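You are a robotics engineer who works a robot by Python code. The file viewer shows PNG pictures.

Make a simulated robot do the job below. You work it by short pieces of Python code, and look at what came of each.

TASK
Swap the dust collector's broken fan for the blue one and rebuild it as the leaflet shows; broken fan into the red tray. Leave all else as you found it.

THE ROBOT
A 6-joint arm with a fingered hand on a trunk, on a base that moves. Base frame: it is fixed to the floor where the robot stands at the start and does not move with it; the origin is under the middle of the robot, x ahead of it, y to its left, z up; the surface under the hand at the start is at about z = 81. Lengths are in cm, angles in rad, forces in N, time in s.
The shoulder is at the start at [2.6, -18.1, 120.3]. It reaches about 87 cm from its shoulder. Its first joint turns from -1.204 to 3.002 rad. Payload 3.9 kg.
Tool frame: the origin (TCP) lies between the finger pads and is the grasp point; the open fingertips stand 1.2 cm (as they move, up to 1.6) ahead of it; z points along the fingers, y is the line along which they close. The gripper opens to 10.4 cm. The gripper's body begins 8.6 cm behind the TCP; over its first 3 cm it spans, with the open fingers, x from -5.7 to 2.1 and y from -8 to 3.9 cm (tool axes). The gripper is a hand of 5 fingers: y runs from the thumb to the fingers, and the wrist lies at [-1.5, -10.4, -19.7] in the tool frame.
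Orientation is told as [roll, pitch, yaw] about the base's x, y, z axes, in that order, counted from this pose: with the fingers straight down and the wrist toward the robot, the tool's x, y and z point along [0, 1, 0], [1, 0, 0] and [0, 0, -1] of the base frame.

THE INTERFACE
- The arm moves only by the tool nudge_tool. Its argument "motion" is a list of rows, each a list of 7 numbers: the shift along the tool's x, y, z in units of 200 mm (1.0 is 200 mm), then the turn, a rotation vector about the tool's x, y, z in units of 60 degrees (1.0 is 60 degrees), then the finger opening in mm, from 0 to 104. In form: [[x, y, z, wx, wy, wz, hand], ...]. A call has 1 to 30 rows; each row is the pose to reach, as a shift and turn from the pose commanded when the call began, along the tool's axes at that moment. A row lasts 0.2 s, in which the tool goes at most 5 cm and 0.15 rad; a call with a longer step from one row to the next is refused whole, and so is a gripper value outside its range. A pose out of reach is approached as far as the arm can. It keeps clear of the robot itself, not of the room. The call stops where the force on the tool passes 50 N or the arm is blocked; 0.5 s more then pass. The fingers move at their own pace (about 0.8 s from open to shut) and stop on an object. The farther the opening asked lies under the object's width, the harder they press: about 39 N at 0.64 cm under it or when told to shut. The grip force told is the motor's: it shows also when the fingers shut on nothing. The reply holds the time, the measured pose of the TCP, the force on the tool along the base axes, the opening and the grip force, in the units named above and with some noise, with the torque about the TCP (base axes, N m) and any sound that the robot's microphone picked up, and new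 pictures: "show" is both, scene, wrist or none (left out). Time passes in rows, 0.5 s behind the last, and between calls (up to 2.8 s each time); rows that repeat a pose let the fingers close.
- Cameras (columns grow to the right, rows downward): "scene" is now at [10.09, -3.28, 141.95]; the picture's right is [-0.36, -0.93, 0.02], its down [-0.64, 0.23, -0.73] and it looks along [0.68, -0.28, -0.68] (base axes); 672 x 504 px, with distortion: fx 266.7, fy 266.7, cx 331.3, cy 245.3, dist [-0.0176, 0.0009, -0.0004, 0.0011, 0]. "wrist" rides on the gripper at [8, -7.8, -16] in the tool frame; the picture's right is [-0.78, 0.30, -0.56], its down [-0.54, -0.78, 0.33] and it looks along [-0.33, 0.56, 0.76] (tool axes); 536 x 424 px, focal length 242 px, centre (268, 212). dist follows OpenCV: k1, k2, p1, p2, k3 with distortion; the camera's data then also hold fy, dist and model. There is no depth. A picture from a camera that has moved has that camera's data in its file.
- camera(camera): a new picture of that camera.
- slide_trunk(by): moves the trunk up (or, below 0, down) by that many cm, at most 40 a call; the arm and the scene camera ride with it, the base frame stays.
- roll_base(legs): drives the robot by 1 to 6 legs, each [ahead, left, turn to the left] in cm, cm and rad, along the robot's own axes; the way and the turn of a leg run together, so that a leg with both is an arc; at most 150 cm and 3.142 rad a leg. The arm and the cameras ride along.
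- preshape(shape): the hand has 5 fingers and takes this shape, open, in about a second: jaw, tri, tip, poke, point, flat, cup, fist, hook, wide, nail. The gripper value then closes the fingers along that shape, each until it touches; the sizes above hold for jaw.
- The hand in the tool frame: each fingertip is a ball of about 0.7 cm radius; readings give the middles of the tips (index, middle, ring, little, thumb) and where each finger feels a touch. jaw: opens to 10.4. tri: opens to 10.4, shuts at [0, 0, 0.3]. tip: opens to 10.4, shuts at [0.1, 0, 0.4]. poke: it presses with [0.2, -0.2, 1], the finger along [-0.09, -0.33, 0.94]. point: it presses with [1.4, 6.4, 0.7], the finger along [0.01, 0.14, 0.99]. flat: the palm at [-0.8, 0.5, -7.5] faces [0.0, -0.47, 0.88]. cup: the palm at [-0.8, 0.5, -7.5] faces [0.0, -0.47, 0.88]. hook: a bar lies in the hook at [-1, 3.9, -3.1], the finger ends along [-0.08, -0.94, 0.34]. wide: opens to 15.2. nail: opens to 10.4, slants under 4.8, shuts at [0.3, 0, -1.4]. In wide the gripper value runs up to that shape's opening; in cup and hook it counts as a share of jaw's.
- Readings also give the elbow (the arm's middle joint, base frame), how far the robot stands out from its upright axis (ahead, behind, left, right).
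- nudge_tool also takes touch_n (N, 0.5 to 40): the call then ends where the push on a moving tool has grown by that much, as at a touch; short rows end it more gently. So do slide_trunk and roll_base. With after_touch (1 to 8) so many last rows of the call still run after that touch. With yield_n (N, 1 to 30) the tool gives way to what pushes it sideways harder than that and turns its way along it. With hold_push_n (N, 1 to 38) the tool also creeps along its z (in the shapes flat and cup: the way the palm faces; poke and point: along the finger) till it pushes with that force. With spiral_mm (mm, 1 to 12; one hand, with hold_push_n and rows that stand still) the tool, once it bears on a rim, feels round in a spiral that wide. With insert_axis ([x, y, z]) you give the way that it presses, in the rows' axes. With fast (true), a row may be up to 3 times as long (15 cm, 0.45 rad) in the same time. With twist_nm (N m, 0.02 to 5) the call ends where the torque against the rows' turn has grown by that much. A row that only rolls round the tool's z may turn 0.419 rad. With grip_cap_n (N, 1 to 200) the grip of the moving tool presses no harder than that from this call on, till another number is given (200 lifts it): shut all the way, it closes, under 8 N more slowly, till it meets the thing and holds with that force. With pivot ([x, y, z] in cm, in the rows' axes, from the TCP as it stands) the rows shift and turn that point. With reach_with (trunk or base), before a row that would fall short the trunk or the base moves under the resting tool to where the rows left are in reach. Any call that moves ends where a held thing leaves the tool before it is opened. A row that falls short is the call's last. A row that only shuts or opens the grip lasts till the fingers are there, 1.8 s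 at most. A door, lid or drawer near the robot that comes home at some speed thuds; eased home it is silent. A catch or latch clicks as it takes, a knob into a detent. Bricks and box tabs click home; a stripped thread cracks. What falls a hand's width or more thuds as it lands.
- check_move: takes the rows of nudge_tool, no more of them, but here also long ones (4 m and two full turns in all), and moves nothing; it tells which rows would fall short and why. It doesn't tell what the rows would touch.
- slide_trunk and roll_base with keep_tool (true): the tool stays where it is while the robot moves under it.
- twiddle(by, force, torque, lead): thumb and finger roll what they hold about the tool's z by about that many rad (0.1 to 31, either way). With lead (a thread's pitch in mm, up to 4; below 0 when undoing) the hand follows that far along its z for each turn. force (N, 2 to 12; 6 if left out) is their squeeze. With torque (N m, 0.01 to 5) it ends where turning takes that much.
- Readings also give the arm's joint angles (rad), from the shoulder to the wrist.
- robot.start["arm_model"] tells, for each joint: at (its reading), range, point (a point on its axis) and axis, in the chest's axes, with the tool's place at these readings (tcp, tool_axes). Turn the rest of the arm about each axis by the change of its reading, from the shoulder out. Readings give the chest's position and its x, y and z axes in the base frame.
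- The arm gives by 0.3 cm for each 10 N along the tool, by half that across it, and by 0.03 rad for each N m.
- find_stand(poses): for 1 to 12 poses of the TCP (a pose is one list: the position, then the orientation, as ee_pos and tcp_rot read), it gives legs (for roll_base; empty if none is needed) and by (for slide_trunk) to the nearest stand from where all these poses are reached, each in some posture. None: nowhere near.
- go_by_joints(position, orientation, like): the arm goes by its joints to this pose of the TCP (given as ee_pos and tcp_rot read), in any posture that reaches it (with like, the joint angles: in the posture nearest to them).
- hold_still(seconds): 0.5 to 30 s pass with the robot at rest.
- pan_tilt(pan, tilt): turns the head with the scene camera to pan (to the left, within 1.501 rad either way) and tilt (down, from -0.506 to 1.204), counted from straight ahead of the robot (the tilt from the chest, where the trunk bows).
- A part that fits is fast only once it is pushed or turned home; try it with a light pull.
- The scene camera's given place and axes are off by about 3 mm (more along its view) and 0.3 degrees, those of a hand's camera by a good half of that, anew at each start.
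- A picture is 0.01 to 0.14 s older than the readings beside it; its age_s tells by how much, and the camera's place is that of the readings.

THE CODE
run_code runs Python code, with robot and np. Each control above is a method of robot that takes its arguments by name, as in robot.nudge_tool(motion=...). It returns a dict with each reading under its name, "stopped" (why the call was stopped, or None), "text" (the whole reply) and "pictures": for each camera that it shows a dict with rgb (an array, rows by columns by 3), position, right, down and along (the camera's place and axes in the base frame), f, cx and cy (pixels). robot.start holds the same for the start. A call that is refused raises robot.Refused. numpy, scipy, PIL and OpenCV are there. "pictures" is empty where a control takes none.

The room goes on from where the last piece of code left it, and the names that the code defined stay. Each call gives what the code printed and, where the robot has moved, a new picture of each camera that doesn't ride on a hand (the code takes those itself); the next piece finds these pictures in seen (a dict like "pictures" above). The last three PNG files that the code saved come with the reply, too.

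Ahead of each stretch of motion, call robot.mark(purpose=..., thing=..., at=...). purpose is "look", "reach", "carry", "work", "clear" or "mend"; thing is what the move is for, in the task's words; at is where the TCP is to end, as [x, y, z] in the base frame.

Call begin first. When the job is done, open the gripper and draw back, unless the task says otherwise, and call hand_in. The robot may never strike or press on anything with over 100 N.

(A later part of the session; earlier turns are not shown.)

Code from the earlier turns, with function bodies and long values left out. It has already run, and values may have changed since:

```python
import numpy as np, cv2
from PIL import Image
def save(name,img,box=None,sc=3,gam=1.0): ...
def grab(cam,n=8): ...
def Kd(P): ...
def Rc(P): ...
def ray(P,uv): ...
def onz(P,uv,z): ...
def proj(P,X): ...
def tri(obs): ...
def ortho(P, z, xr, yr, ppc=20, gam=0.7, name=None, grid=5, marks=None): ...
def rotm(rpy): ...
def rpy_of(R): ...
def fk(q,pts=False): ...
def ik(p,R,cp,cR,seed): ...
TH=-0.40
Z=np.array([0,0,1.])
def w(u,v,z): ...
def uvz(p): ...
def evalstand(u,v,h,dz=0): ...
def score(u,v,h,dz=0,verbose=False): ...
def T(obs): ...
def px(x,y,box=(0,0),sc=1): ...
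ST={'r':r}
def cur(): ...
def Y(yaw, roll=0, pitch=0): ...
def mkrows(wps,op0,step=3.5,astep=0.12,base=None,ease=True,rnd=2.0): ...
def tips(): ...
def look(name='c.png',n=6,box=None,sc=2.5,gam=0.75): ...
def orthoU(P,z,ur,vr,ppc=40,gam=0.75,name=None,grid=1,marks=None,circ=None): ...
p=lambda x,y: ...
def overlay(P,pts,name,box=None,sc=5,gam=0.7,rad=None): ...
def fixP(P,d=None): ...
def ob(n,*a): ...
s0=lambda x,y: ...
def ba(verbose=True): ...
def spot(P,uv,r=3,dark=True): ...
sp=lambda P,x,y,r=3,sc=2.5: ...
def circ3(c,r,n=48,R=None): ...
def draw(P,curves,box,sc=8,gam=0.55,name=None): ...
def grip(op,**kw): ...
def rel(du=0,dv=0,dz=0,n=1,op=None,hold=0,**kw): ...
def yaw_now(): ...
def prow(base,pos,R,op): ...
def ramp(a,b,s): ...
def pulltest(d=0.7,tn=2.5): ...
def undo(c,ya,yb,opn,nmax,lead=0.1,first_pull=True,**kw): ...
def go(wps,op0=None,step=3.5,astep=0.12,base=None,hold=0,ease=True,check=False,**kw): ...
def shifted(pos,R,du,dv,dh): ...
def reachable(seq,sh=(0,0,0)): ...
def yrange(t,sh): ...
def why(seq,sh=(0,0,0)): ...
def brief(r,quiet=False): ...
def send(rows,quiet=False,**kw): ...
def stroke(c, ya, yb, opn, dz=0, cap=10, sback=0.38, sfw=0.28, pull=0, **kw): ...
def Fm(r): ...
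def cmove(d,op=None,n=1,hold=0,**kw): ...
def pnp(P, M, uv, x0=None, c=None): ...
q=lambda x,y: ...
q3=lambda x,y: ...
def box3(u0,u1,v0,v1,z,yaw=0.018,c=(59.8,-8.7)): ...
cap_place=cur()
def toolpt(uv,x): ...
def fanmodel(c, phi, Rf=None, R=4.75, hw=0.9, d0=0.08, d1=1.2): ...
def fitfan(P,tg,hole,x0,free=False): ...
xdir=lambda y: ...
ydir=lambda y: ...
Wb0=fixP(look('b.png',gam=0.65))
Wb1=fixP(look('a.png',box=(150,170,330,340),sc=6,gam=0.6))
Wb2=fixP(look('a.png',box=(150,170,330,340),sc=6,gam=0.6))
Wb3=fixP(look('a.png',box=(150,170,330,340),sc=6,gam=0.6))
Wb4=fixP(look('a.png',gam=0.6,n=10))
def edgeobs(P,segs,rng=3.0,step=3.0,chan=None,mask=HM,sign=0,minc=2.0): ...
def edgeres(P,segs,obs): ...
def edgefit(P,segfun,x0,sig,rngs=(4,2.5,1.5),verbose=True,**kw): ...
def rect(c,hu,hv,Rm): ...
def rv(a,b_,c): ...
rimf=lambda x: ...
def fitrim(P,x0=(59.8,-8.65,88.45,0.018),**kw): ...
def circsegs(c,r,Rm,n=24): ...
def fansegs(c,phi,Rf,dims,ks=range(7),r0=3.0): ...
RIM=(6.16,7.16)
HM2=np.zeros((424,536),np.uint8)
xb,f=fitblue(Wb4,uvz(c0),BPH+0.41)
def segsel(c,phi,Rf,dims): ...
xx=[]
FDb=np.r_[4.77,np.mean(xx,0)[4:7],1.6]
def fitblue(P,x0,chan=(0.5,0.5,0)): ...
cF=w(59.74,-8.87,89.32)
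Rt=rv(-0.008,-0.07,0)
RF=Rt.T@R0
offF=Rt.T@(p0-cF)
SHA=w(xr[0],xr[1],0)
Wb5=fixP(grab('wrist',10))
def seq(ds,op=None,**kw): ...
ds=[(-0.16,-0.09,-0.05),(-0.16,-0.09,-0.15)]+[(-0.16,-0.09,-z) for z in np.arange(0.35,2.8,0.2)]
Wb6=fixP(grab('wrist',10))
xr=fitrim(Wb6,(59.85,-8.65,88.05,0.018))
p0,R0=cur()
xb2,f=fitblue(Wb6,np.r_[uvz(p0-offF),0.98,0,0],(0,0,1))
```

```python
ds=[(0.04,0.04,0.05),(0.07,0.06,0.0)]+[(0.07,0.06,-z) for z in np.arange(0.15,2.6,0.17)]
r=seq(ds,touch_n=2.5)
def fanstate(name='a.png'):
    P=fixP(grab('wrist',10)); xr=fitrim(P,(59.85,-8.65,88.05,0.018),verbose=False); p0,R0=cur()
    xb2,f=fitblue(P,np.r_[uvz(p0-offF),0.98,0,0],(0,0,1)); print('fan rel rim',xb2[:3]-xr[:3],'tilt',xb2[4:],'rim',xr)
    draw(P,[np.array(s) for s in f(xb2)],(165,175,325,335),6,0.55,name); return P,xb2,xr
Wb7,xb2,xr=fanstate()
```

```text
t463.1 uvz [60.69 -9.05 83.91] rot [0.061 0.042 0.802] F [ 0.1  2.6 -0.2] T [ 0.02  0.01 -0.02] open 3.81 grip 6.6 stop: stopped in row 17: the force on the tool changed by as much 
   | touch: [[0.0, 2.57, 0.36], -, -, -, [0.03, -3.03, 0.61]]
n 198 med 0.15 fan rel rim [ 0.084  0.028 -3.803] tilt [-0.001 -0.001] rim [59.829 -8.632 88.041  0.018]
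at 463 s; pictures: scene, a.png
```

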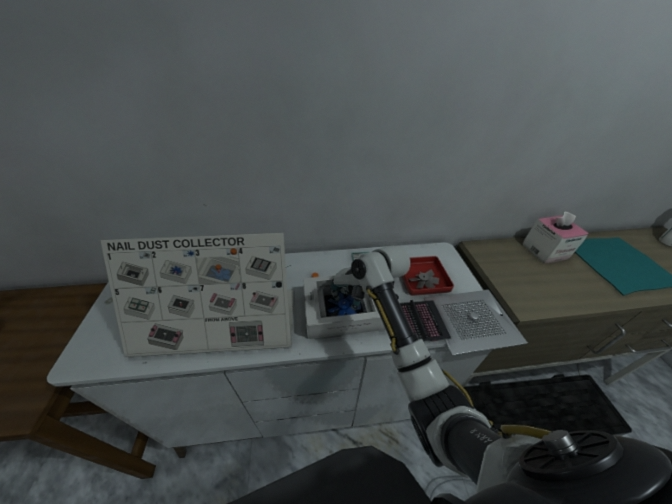

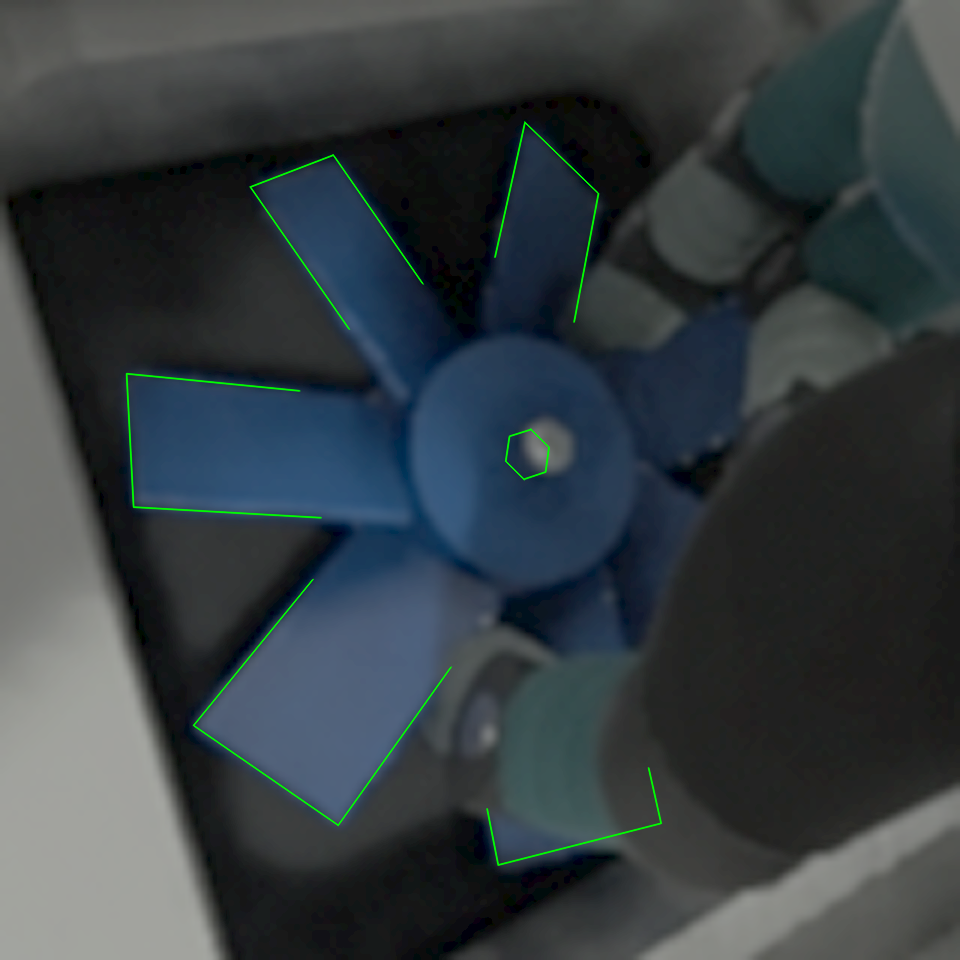

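```python
robot.mark(purpose='work',thing='blue fan',at=list(w(60.7,-9.05,83.7)))
r=seq([(0,0.04,-z) for z in(0.1,0.2,0.3,0.4,0.5)],touch_n=3.5)
robot.mark(purpose='clear',thing='blue fan',at=list(w(60.7,-9.05,89)))
rel(dz=0.1,op=70,n=3,hold=2)
p0,R0=cur()
r=go([(p0+2.5*Z,R0,70)],step=0.9,touch_n=4)
Wb8,xb2,xr=fanstate()
```

```text
t464.3 uvz [60.71 -9.02 83.89] rot [0.059 0.041 0.801] F [0.2 0.5 2.4] T [ 0.   -0.03 -0.04] open 3.92 grip 5.8 stop: stopped in row 4: the force on the tool changed by as much a
   | touch: [[0.07, 2.49, 0.36], -, -, -, [-0.01, -3.02, 0.5]]
t466.1 uvz [60.45 -8.98 83.88] rot [0.06  0.042 0.801] Fm [ 0.4 -0.1  0.2] T [-0.03  0.01  0.  ] open 6.99 grip 0.0 stop: no
t467.8 uvz [60.46 -8.96 86.47] rot [0.06  0.041 0.8  ] F [ 0.9  1.5 -0.2] T [-0.02 -0.04  0.  ] open 6.96 grip 0.0 stop: no
n 84 med 0.25 fan rel rim [-0.377 -0.209 -1.099] tilt [-0.069 -0.014] rim [59.918 -8.575 88.175  0.019]
at 468 s; pictures: scene, a.png
```

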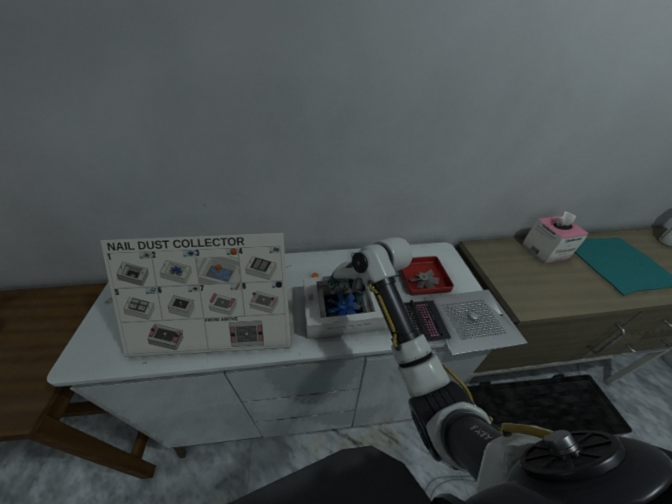

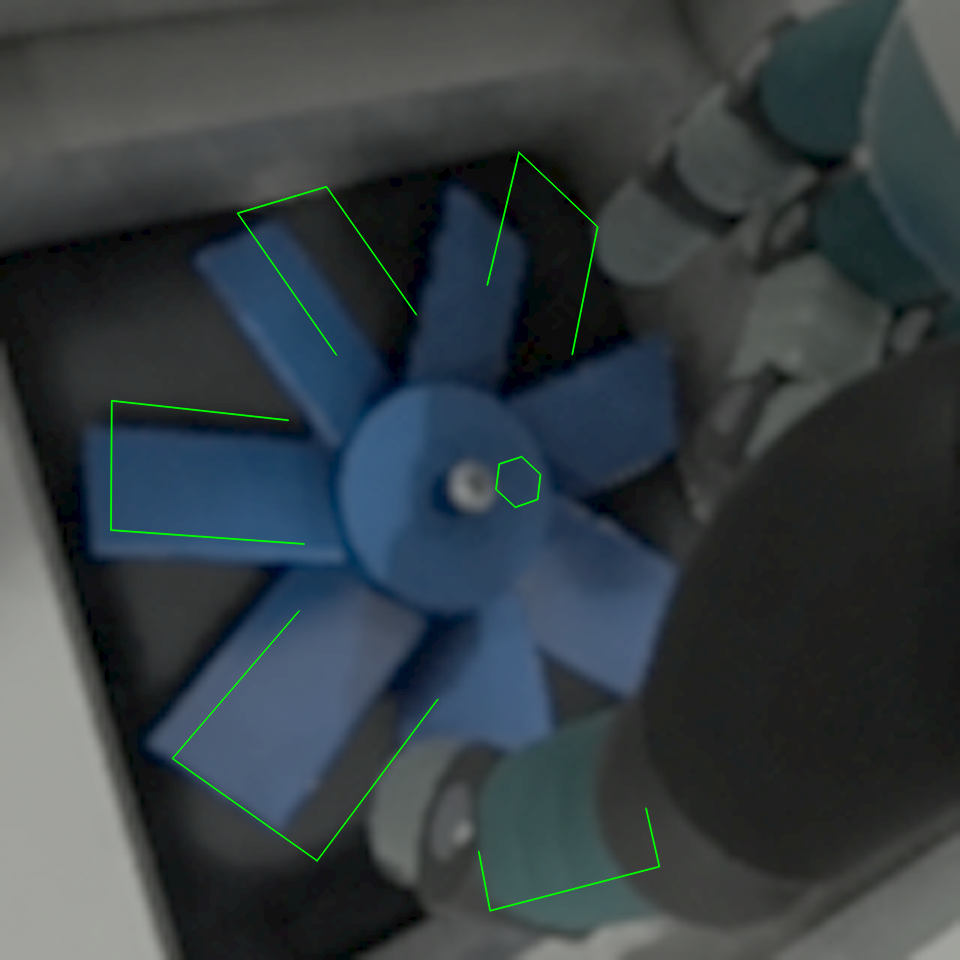

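```python
xb2,f=fitblue(Wb8,np.r_[xr[0]+0.05,xr[1],xr[2]-3.8,0.98,0,0],(0,0,1)); print('fan rel rim',xb2[:3]-xr[:3],xb2[4:])
print(uvz(onz(Wb0,p(312,519),82.05)),uvz(cap_place[0]))
CQ=w(74.0,-1.7,82.2)
robot.mark(purpose='reach',thing='orange cap',at=list(CQ))
go([(w(60.5,-8.9,91),Y(0.75),50),(w(70,-4,91.5),Y(0.62),36),(CQ+5.5*Z,Y(0.6),33),(CQ+2.2*Z,Y(0.6),33)],step=3)
Wc5=fixP(grab('wrist',8))
def fitcap(P,x0,Rm=np.eye(3),name='a.png',rad=1.12,h=1.1):
    # silhouette of the cylinder, on the orange channel
    def f(x):
        c=w(*x[:3]); Rr=rv(x[3],x[4],0); ax=Rr@Z; vd=P['position']-c; e=vd-ax*(vd@ax); e/=np.linalg.norm(e); t=np.cross(ax,e); s=[]
        an=np.linspace(-np.pi/2,np.pi/2,9)
        far=[c+x[5]*(-np.cos(a)*e+np.sin(a)*t) for a in an]; near=[c-x[6]*ax+x[5]*(np.cos(a)*e-np.sin(a)*t) for a in an]
        q_=far+near; return [(q_[i],q_[(i+1)%len(q_)]) for i in range(len(q_))]
    return f
f=fitcap(Wc5,None)
x=edgefit(Wc5,f,[74,-1.7,82.05,0,0,1.12,1.1],[1,1,0.01,1e-3,1e-3,0.2,0.3],rngs=(5,3,2),step=1.5,mask=None,chan=(1,0,-0.7)); print(x)
draw(Wc5,[np.array(s) for s in f(x)],(200,210,300,310),9,0.55,'a.png');
```

```text
n 200 med 0.18 fan rel rim [-0.002  0.023 -3.847] [ 0.028 -0.026]
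[73.797 -1.616 82.05 ] [74.013 -1.594 82.2  ]
t470.4 uvz [74.33 -1.56 84.52] rot [-0.004  0.     0.604] F [ 0.4 -0.2  0.4] T [0.04 0.01 0.  ] open 3.58 grip 0.0 stop: no
n 45 med 0.13 [73.758 -1.39  82.05   0.     0.     1.071 -0.059]
at 470 s; pictures: scene, a.png
```

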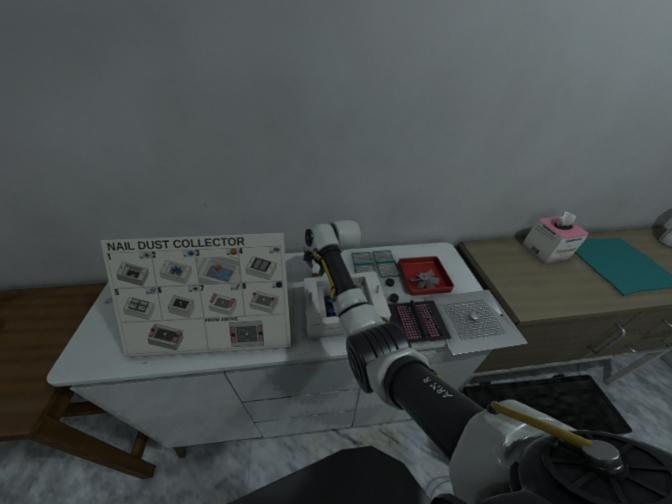

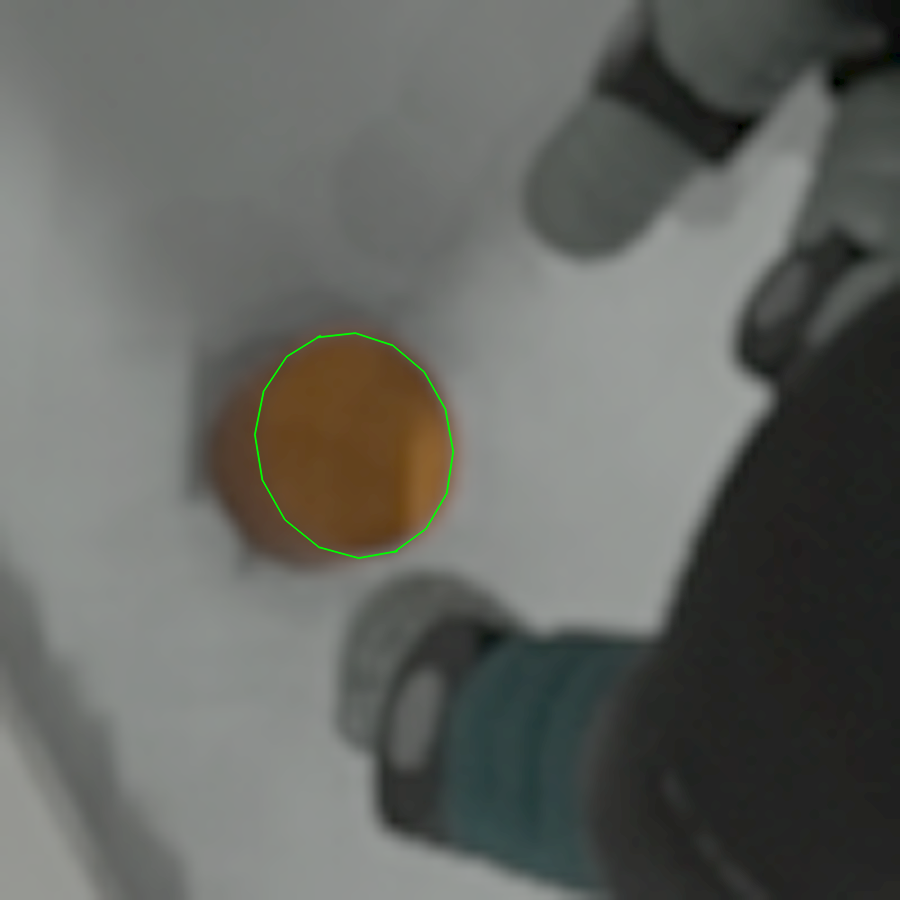

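```python
CQ=w(73.76,-1.42,82.1)
r=go([(CQ+1.0*Z,Y(0.6),33),(CQ,Y(0.6),33)],step=0.45,ease=False,touch_n=2.5)
p0,R0=cur()
r=send([prow((p0,R0),p0+0.06*Z,R0,0)]*5,grip_cap_n=16); tips()
Wc6=fixP(grab('wrist',8)); cap_pick2=cur()
robot.mark(purpose='carry',thing='orange cap',at=list(w(59.85,-8.63,85.4)))
go([(CQ+6*Z,Y(0.6),0),(w(71,-3,91.3),Y(0.6),0),(w(62,-7.7,91.3),Y(0.6),0),(w(59.85,-8.63,89.5),Y(0.6),0),(w(59.85,-8.63,88.0),Y(0.6),0)],step=2.8)
Wc7=fixP(grab('wrist',10))
Image.fromarray(np.hstack([draw(P,[],(205,215,300,300),8,0.55) for P in (Wc6,Wc7)])).save('a.png')
```

```text
t472.4 uvz [73.68 -1.57 82.15] rot [0.004 0.006 0.594] F [ 0.1  0.2 -0.4] T [-0.01  0.01  0.  ] open 3.07 grip 6.9 stop: stopped in row 6: the force on the tool changed by as much a
   | touch: [[0.25, 1.13, 0.19], -, -, -, [-0.04, -0.98, 0.13]]
t473.5 uvz [73.65 -1.66 82.14] rot [0.004 0.006 0.594] Fm [-0.4  0.  -0. ] T [ 0.03  0.   -0.01] open 2.2 grip 15.9 stop: no
   | touch: [[0.21, 1.09, 0.28], -, -, -, [-0.1, -1.01, 0.21]]
tips [[0.26, 1.46, 0.3], [-0.84, -0.21, -5.82], [-2.46, -0.57, -6.54], [-3.72, -0.48, -6.93], [0.06, -1.5, 0.24]] q [0.726, 0.026, 0.0, 1.019, 0.257, -1.119, -0.396] trunk [-35.9, 9.8]
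t476.2 uvz [59.89 -8.43 88.15] rot [ 0.    -0.003  0.602] F [ 0.1 -0.2 -0.5] T [ 0.01  0.02 -0.03] open 2.12 grip 15.6 stop: no
   | touch: [[0.21, 1.15, 0.33], -, -, -, [0.08, -1.09, 0.16]]
at 476 s; pictures: scene, a.png
```

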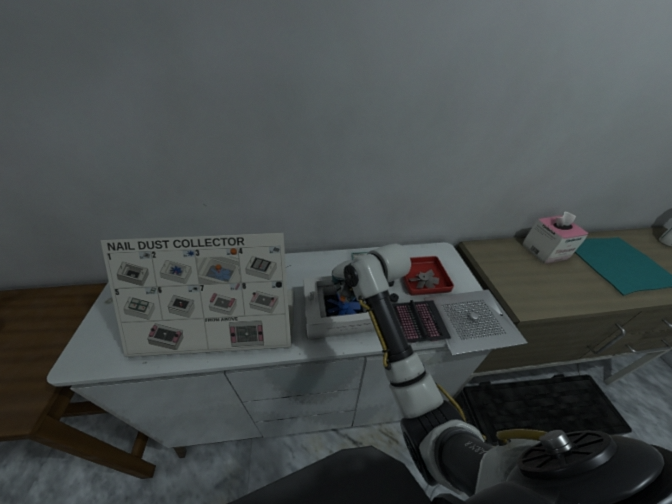

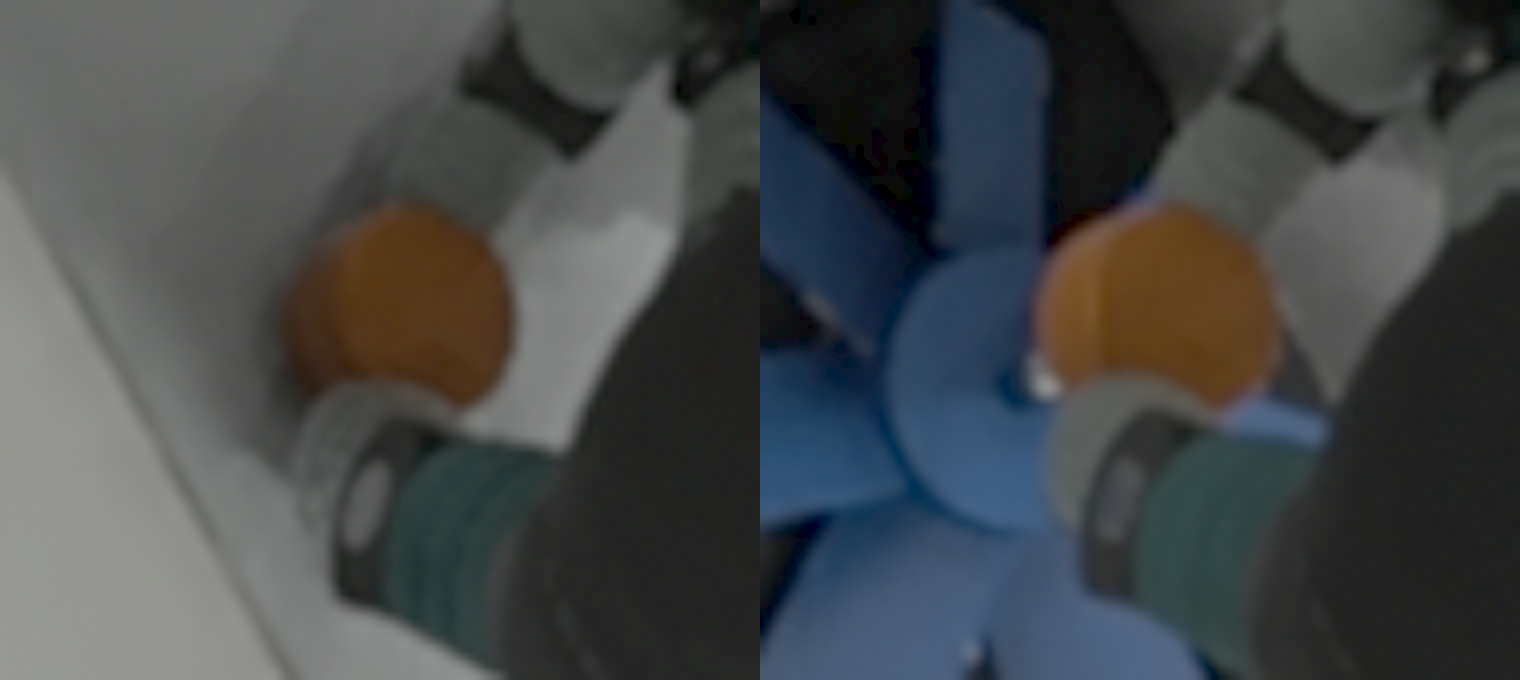

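```python
def capcurves(c,Rr,r=1.1,h=1.1): return [np.array([s[0] for s in circsegs(c,r,Rr)]),np.array([s[0] for s in circsegs(c-Rr@Z*h,r,Rr)])]
pa,Ra=cap_pick2; p0,R0=cur()
def zoom(P,box,sc=16,gam=0.5,curves=()):
    a=draw(P,list(curves),box,sc,gam); return a
ca=onz(Wc6,px(423,305,(205,215),8),82.05); print(uvz(ca),Ra.T@(ca-pa))
cb=p0+R0@(Ra.T@(ca-pa)); Rb=R0@Ra.T
Image.fromarray(np.vstack([np.hstack([zoom(Wc6,(234,234,276,272)),zoom(Wc7,(234,234,276,272))]),np.hstack([zoom(Wc6,(234,234,276,272),curves=capcurves(ca,np.eye(3))),zoom(Wc7,(234,234,276,272),curves=capcurves(cb,np.eye(3)))])])).save('a.png')
xr=fitrim(Wc7,(59.85,-8.65,88.05,0.018)); print(xr,uvz(cb))
```

```text
[73.597 -1.57  82.05 ] [0.104 0.006 0.09 ]
n 158 med 0.08 [59.82  -8.614 88.058  0.018] [59.838 -8.343 88.06 ]
at 476 s; pictures: a.png
```

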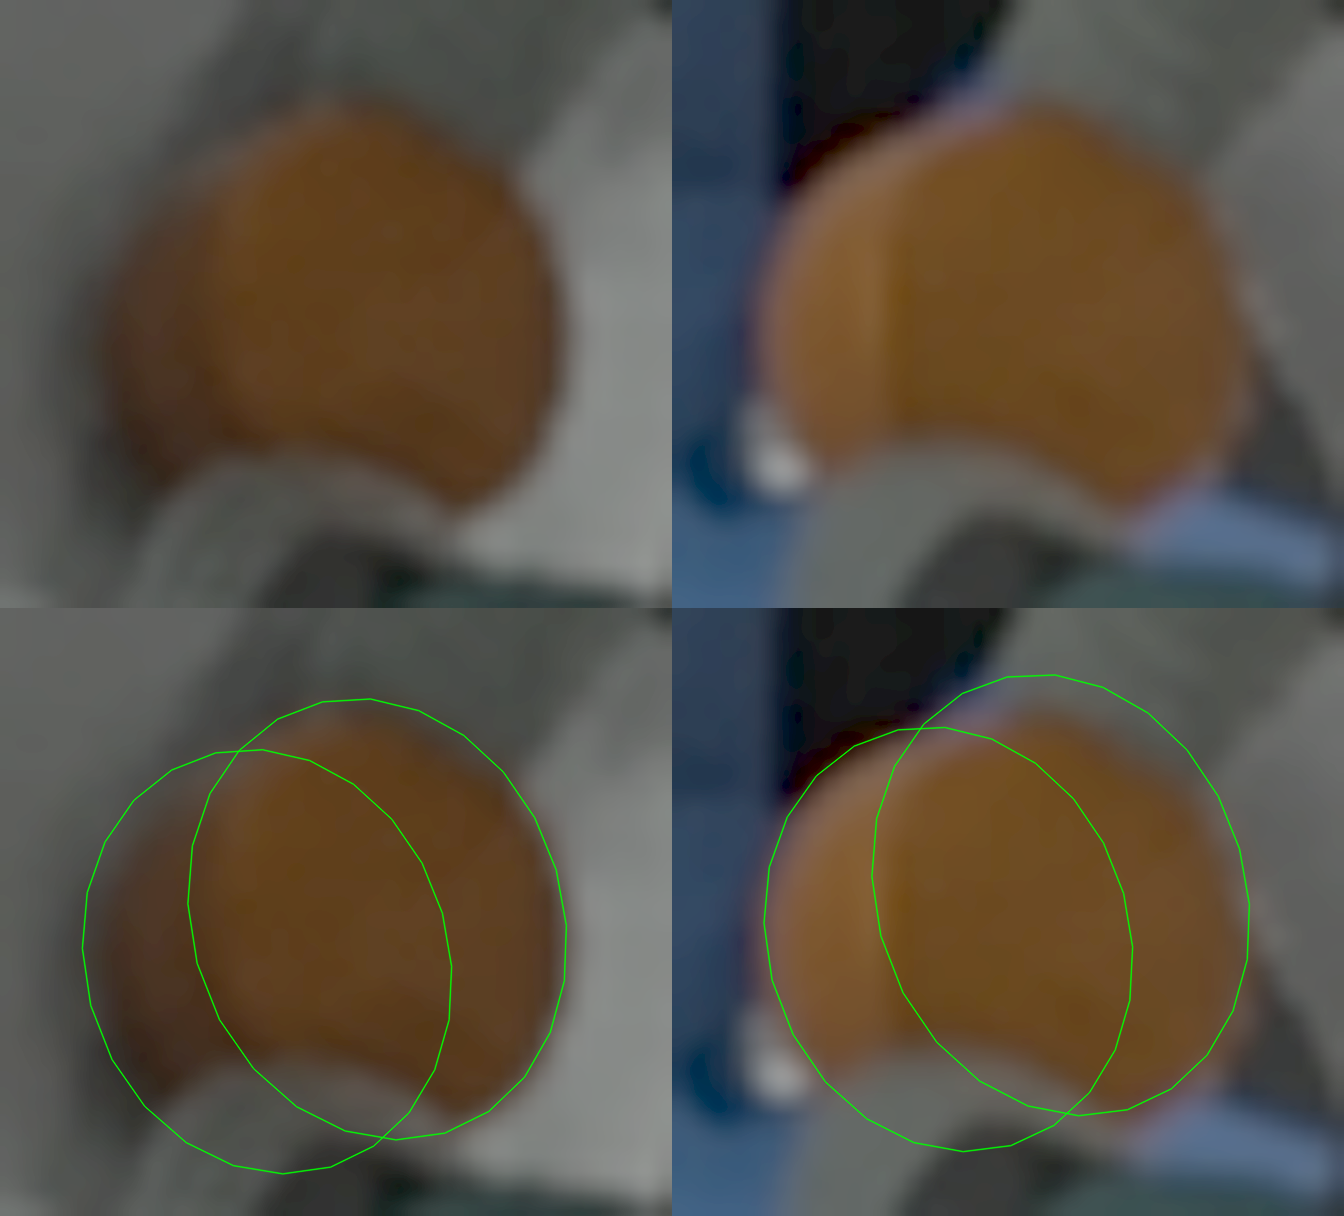

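```python
ca=onz(Wc6,px(387,315,(234,234),16),82.05); ccam=Rc(Wc6)@(ca-Wc6['position'])
def capstate(name='a.png'):
    P=fixP(grab('wrist',10)); xr=fitrim(P,(59.85,-8.65,88.05,0.018),verbose=False)
    cb=P['position']+Rc(P).T@ccam; d=uvz(cb)-xr[:3]-[0.04,0.02,0]; print('cap top rel shaft/rim',d)
    draw(P,capcurves(cb,np.eye(3))+[np.array([s[0] for s in circsegs(w(xr[0]+.04,xr[1]+.02,xr[2]-3.8),1.6,np.eye(3))])],(215,220,295,295),10,0.55,name); return P,d
_,d=capstate()
r=seq([(-d[0]*0.7,-d[1]*0.7,-0.5),(-d[0],-d[1],-1.1),(-d[0],-d[1],-1.5),(-d[0],-d[1],-1.6)])
Wc8,d=capstate()
```

```text
cap top rel shaft/rim [-0.064  0.118 -0.126]
t477.4 uvz [59.86 -8.76 86.38] rot [-0.002 -0.003  0.602] F [0.2 0.2 0.5] T [ 0.01 -0.03 -0.03] open 2.11 grip 15.9 stop: no
   | touch: [[0.18, 1.07, 0.33], -, -, -, [0.01, -1.12, 0.17]]
cap top rel shaft/rim [-0.027 -0.104 -1.807]
at 477 s; pictures: scene, a.png
```

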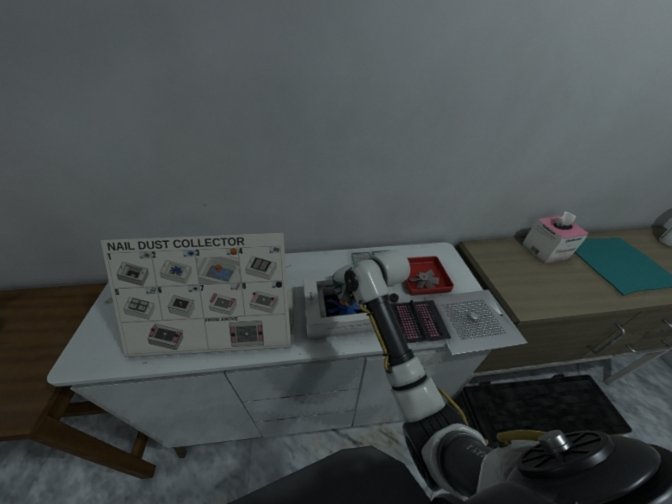

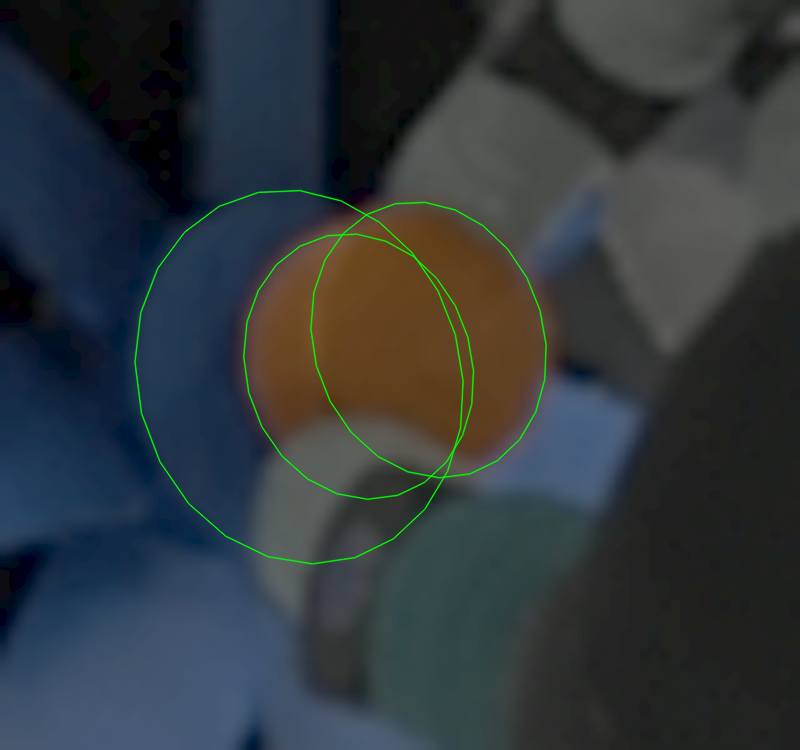

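```python
robot.mark(purpose='work',thing='orange cap',at=list(w(59.87,-8.65,85.3)))
r=seq([(0.02,0.09,-0.05)]+[(0.02,0.09,-z) for z in np.arange(0.15,1.45,0.12)],touch_n=4)
Wc9,d=capstate()
```

```text
t480.5 uvz [59.94 -8.67 85.48] rot [ 0.    -0.003  0.602] F [1.5 0.8 1.4] T [ 0.02 -0.    0.02] open 2.11 grip 15.8 stop: stopped in row 12: the force on the tool changed by as much 
   | touch: [[0.17, 1.07, 0.15], -, -, -, [-0.11, -1.05, 0.17]]
cap top rel shaft/rim [-0.038  0.016 -2.786]
at 480 s; pictures: scene, a.png
```

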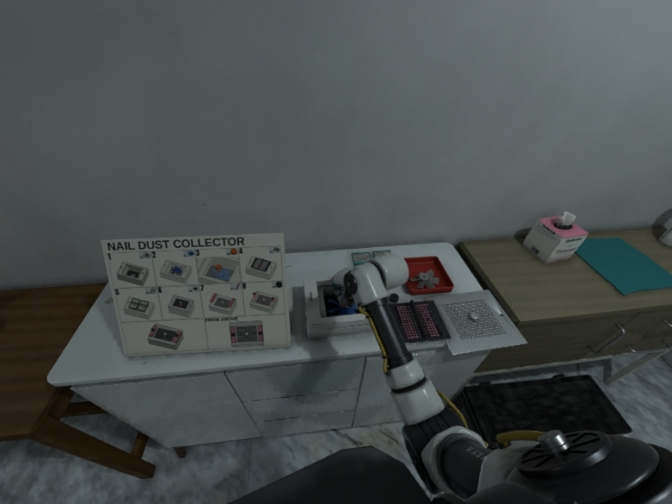

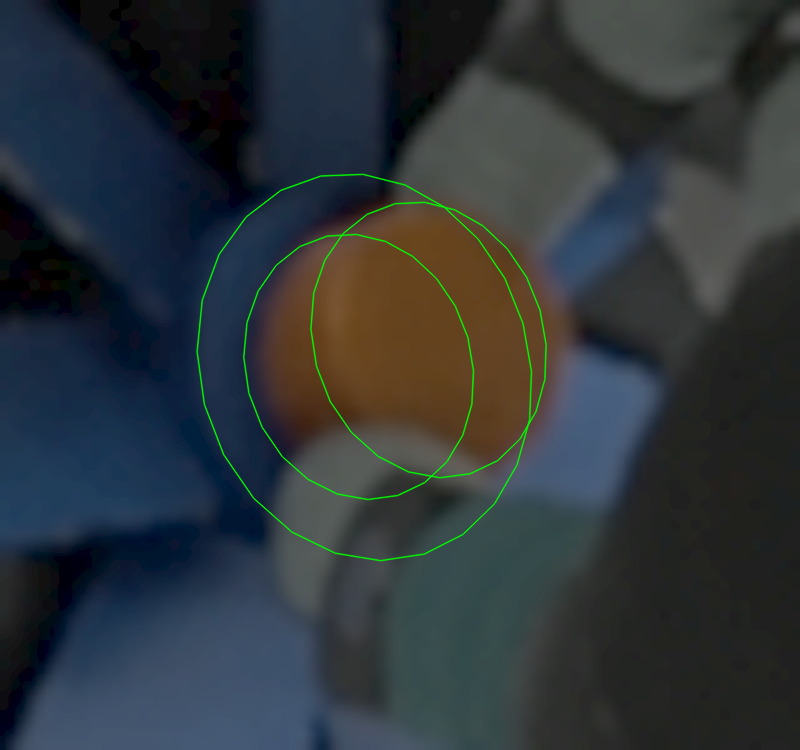

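```python
r=seq([(0.02,0.02,-z) for z in np.arange(0.1,1.15,0.1)],touch_n=14)
Wc10,d=capstate()
```

```text
t483.5 uvz [59.94 -8.54 85.27] rot [-0.007 -0.016  0.6  ] F [ 1.7 -1.4  3.1] T [-0.03  0.01 -0.03] open 2.15 grip 15.7 stop: stopped in row 11: the force on the tool changed by as much 
   | touch: [[0.06, 1.06, 0.25], -, -, -, [0.0, -1.11, 0.12]]
cap top rel shaft/rim [ 0.033  0.08  -2.968]
at 484 s; pictures: scene, a.png
```

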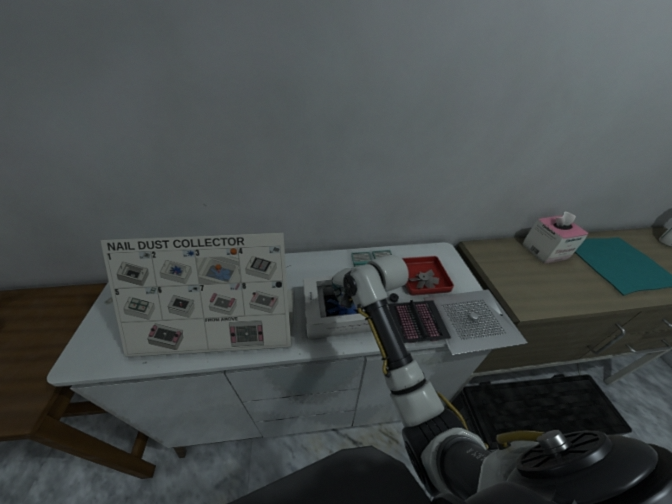

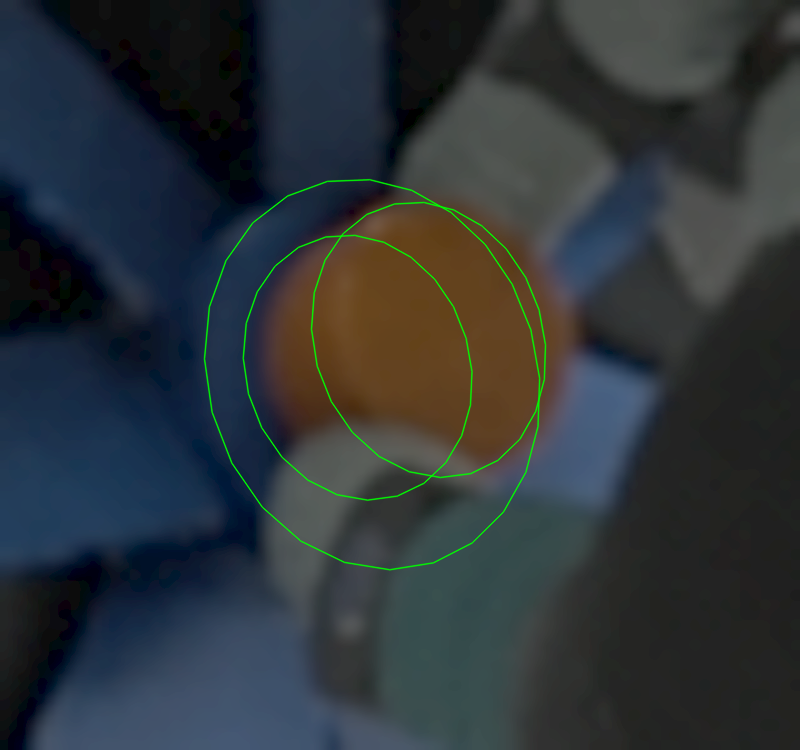

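```python
r=seq([(0.0,0.0,z) for z in np.arange(0.08,0.7,0.08)],touch_n=5.5)
Wc11,d=capstate()
```

```text
t485.5 uvz [59.71 -8.69 85.53] rot [ 0.    -0.007  0.601] F [ 4.   0.3 -0.5] T [ 0.02 -0.02 -0.02] open 2.05 grip 16.0 stop: no
   | touch: [[0.11, 1.14, 0.27], -, -, -, [0.09, -0.98, 0.26]]
cap top rel shaft/rim [-0.091 -0.035 -2.661]
at 486 s; pictures: scene, a.png
```

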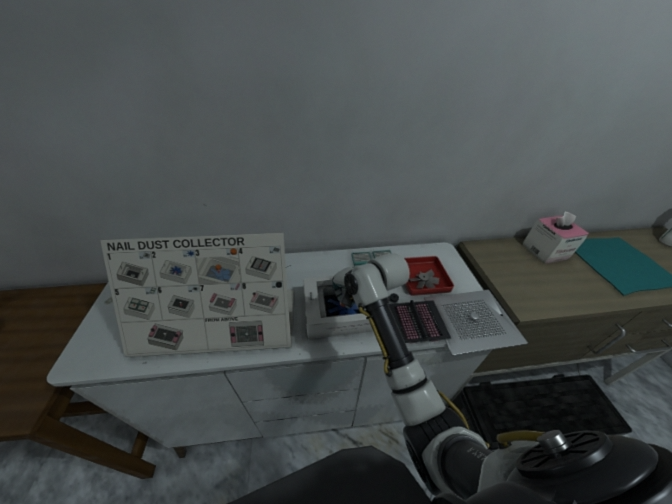

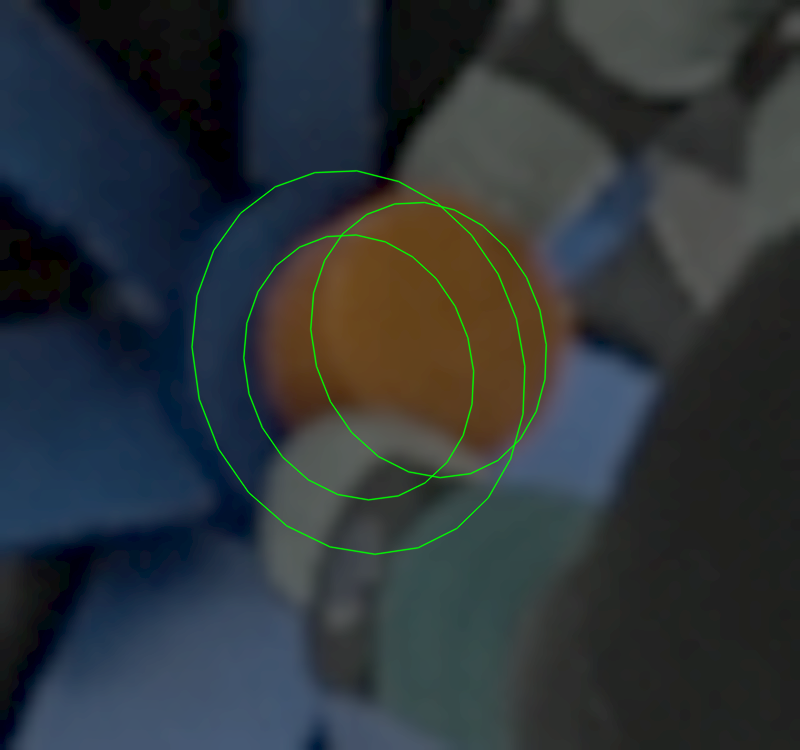

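```python
robot.mark(purpose='work',thing='orange cap',at=list(w(59.88,-8.63,86.3)))
r=seq([(0.1,0.02,-0.1),(0.15,0.03,-0.2)])
p0,R0=cur(); b=(p0,R0); c_=w(59.88,-8.62,0)
rows=[prow(b,p0,R0,30),prow(b,p0+0.3*Z,R0,31),prow(b,c_+86.6*Z,R0,31),prow(b,c_+87.1*Z,R0,28),prow(b,c_+87.1*Z,R0,0)]
r=send(rows); tips()
Wc12=fixP(grab('wrist',8)); xr=fitrim(Wc12,(59.85,-8.65,88.05,0.018)); print(xr)
draw(Wc12,capcurves(w(xr[0]+.04,xr[1]+.02,xr[2]-2.75),np.eye(3)),(205,215,295,305),10,0.55,'a.png');
```

```text
t486.4 uvz [59.96 -8.63 85.56] rot [ 0.    -0.007  0.601] F [-0.2 -2.5  1. ] T [-0.05 -0.03 -0.02] open 2.07 grip 15.9 stop: no
   | touch: [[0.19, 1.05, 0.24], -, -, -, [0.1, -1.0, 0.05]]
t489.7 uvz [59.87 -8.45 87.07] rot [ 0.    -0.009  0.601] F [0.1 0.2 0.1] T [0.06 0.03 0.02] open 0.01 grip 16.1 stop: no
tips [[0.17, 0.29, 0.4], [-0.91, -0.41, -5.08], [-2.53, -0.6, -5.91], [-3.62, -0.79, -6.53], [-0.07, -0.51, 0.25]] q [0.265, 0.173, 0.0, 1.88, 0.372, -1.482, -0.25] trunk [-35.9, 9.8]
n 170 med 0.08 [59.842 -8.586 88.103  0.019]
at 490 s; pictures: scene, a.png
```

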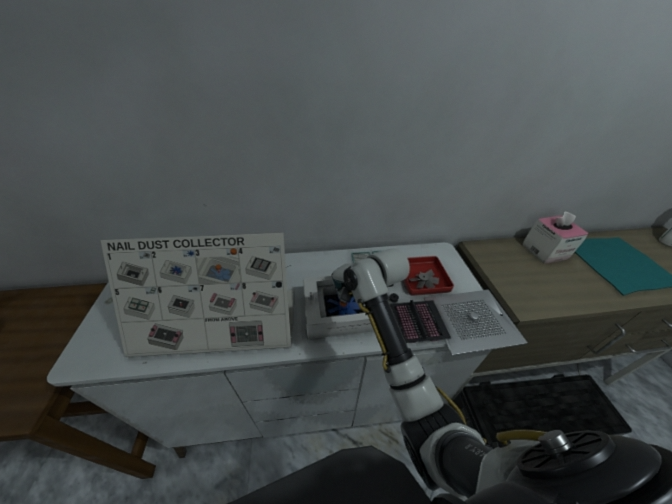

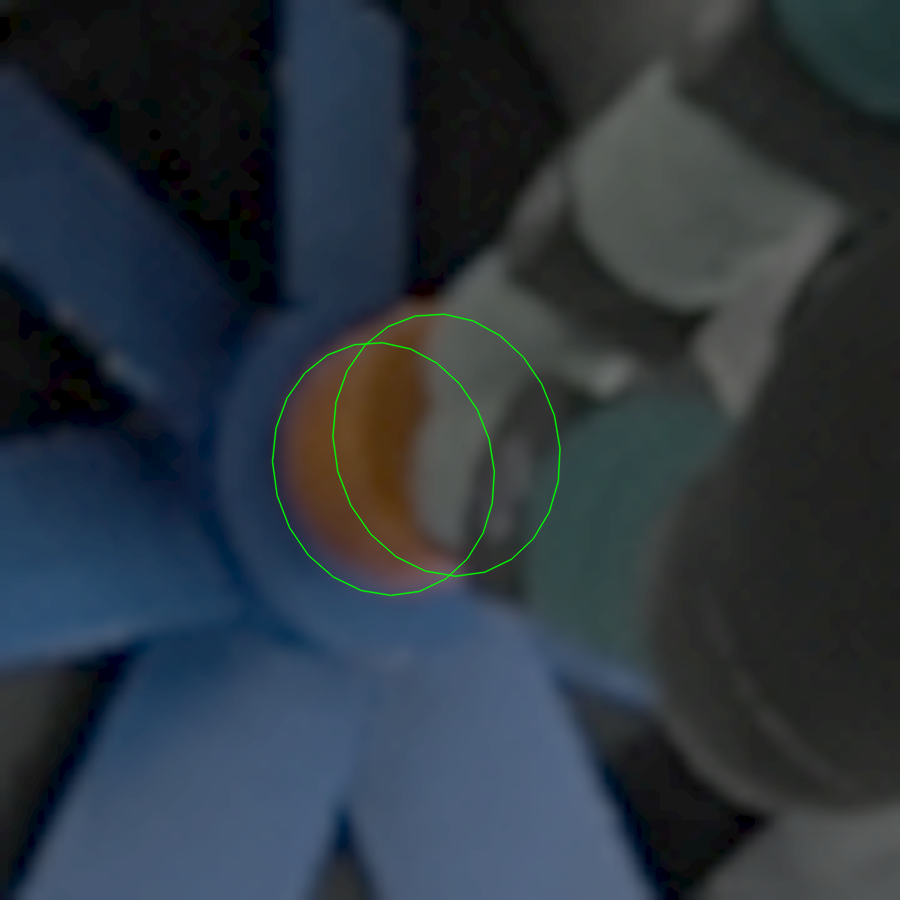

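```python
r=seq([(0.05,-0.08,-z) for z in np.arange(0.15,1.9,0.13)],touch_n=20)
Wc13=fixP(grab('wrist',8)); xr=fitrim(Wc13,(59.85,-8.65,88.05,0.018)); print(xr)
draw(Wc13,capcurves(w(xr[0]+.04,xr[1]+.02,xr[2]-2.75),np.eye(3)),(205,215,295,305),10,0.55,'a.png');
```

```text
t493.0 uvz [60.08 -8.67 86.67] rot [ 0.    -0.009  0.601] F [-0.4 -0.1  3.7] T [ 0.03  0.01 -0.03] open 0.01 grip 16.4 stop: stopped in row 14: the force on the tool changed by as much 
   | heard: snap
n 172 med 0.08 [59.803 -8.61  88.09   0.018]
at 493 s; pictures: scene, a.png
```

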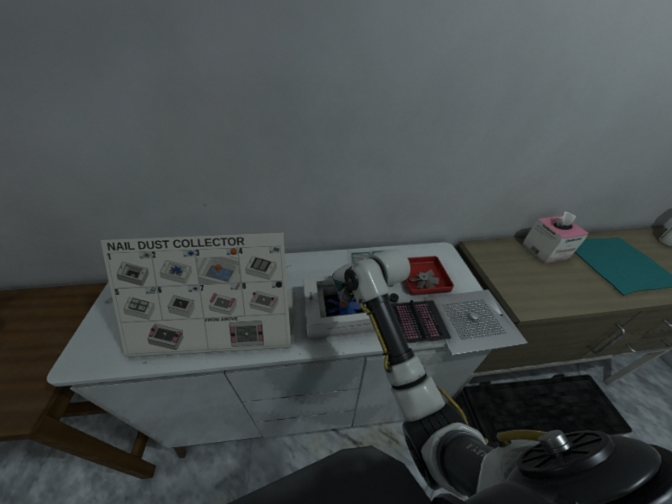

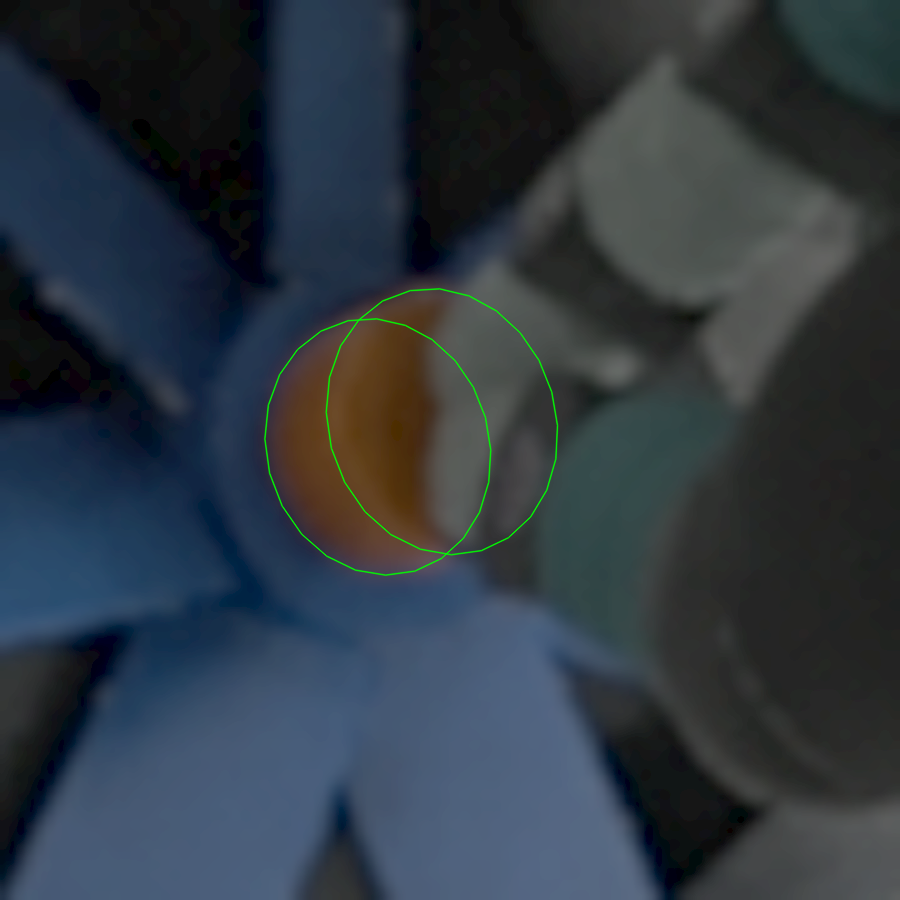

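```python
p0,R0=cur(); b=(p0,R0); c_=w(59.88,-8.62,0)
rows=[prow(b,c_+87.0*Z,Y(0.6),10),prow(b,c_+87.0*Z,Y(0.6),33),prow(b,c_+86.6*Z,Y(0.6),33),prow(b,c_+85.9*Z,Y(0.6),33),prow(b,c_+85.45*Z,Y(0.6),33),prow(b,c_+85.45*Z,Y(0.6),33)]
r=send(rows)
r=grip(0,grip_cap_n=12,n=3)
r=seq([(0.0,0.0,z) for z in np.arange(0.04,0.62,0.04)],touch_n=2.5)
r2=robot.hold_still(seconds=0.5); brief(r2)
Wc14=fixP(grab('wrist',8)); xr=fitrim(Wc14,(59.85,-8.65,88.05,0.018)); print(xr)
draw(Wc14,capcurves(w(xr[0]+.04,xr[1]+.02,xr[2]-2.75),np.eye(3)),(205,215,295,305),10,0.55,'a.png');
```

```text
t495.0 uvz [59.68 -8.76 85.27] rot [0.001 0.002 0.6  ] F [ 0.1  0.7 -0.1] T [-0.    0.01  0.  ] open 3.18 grip 0.0 stop: no
t497.0 uvz [59.81 -8.7  85.3 ] rot [0.001 0.    0.598] Fm [ 1.4  0.4 -0. ] T [ 0.02 -0.02 -0.05] open 1.57 grip 11.9 stop: no
   | touch: [[0.08, 1.37, 0.49], -, -, -, [-0.1, -0.92, 0.23]]
t499.4 uvz [59.84 -8.65 85.28] rot [0.001 0.    0.598] F [-0.2 -1.  -0.2] T [ 0.04 -0.04 -0.05] open 1.52 grip 12.0 stop: stopped in row 9: the force on the tool changed by as much a
   | touch: [[0.13, 1.27, 0.44], -, -, -, [-0.14, -1.02, 0.11]]
t499.9 uvz [59.84 -8.65 85.28] rot [0.001 0.    0.598] Fm [ 0.5 -0.9  0.4] T [ 0.02 -0.05 -0.04] open 1.52 grip 11.4 stop: no
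   | touch: [[0.12, 1.17, 0.38], -, -, -, [-0.08, -0.93, 0.21]]
n 177 med 0.08 [59.888 -8.589 88.035  0.017]
at 500 s; pictures: scene, a.png
```

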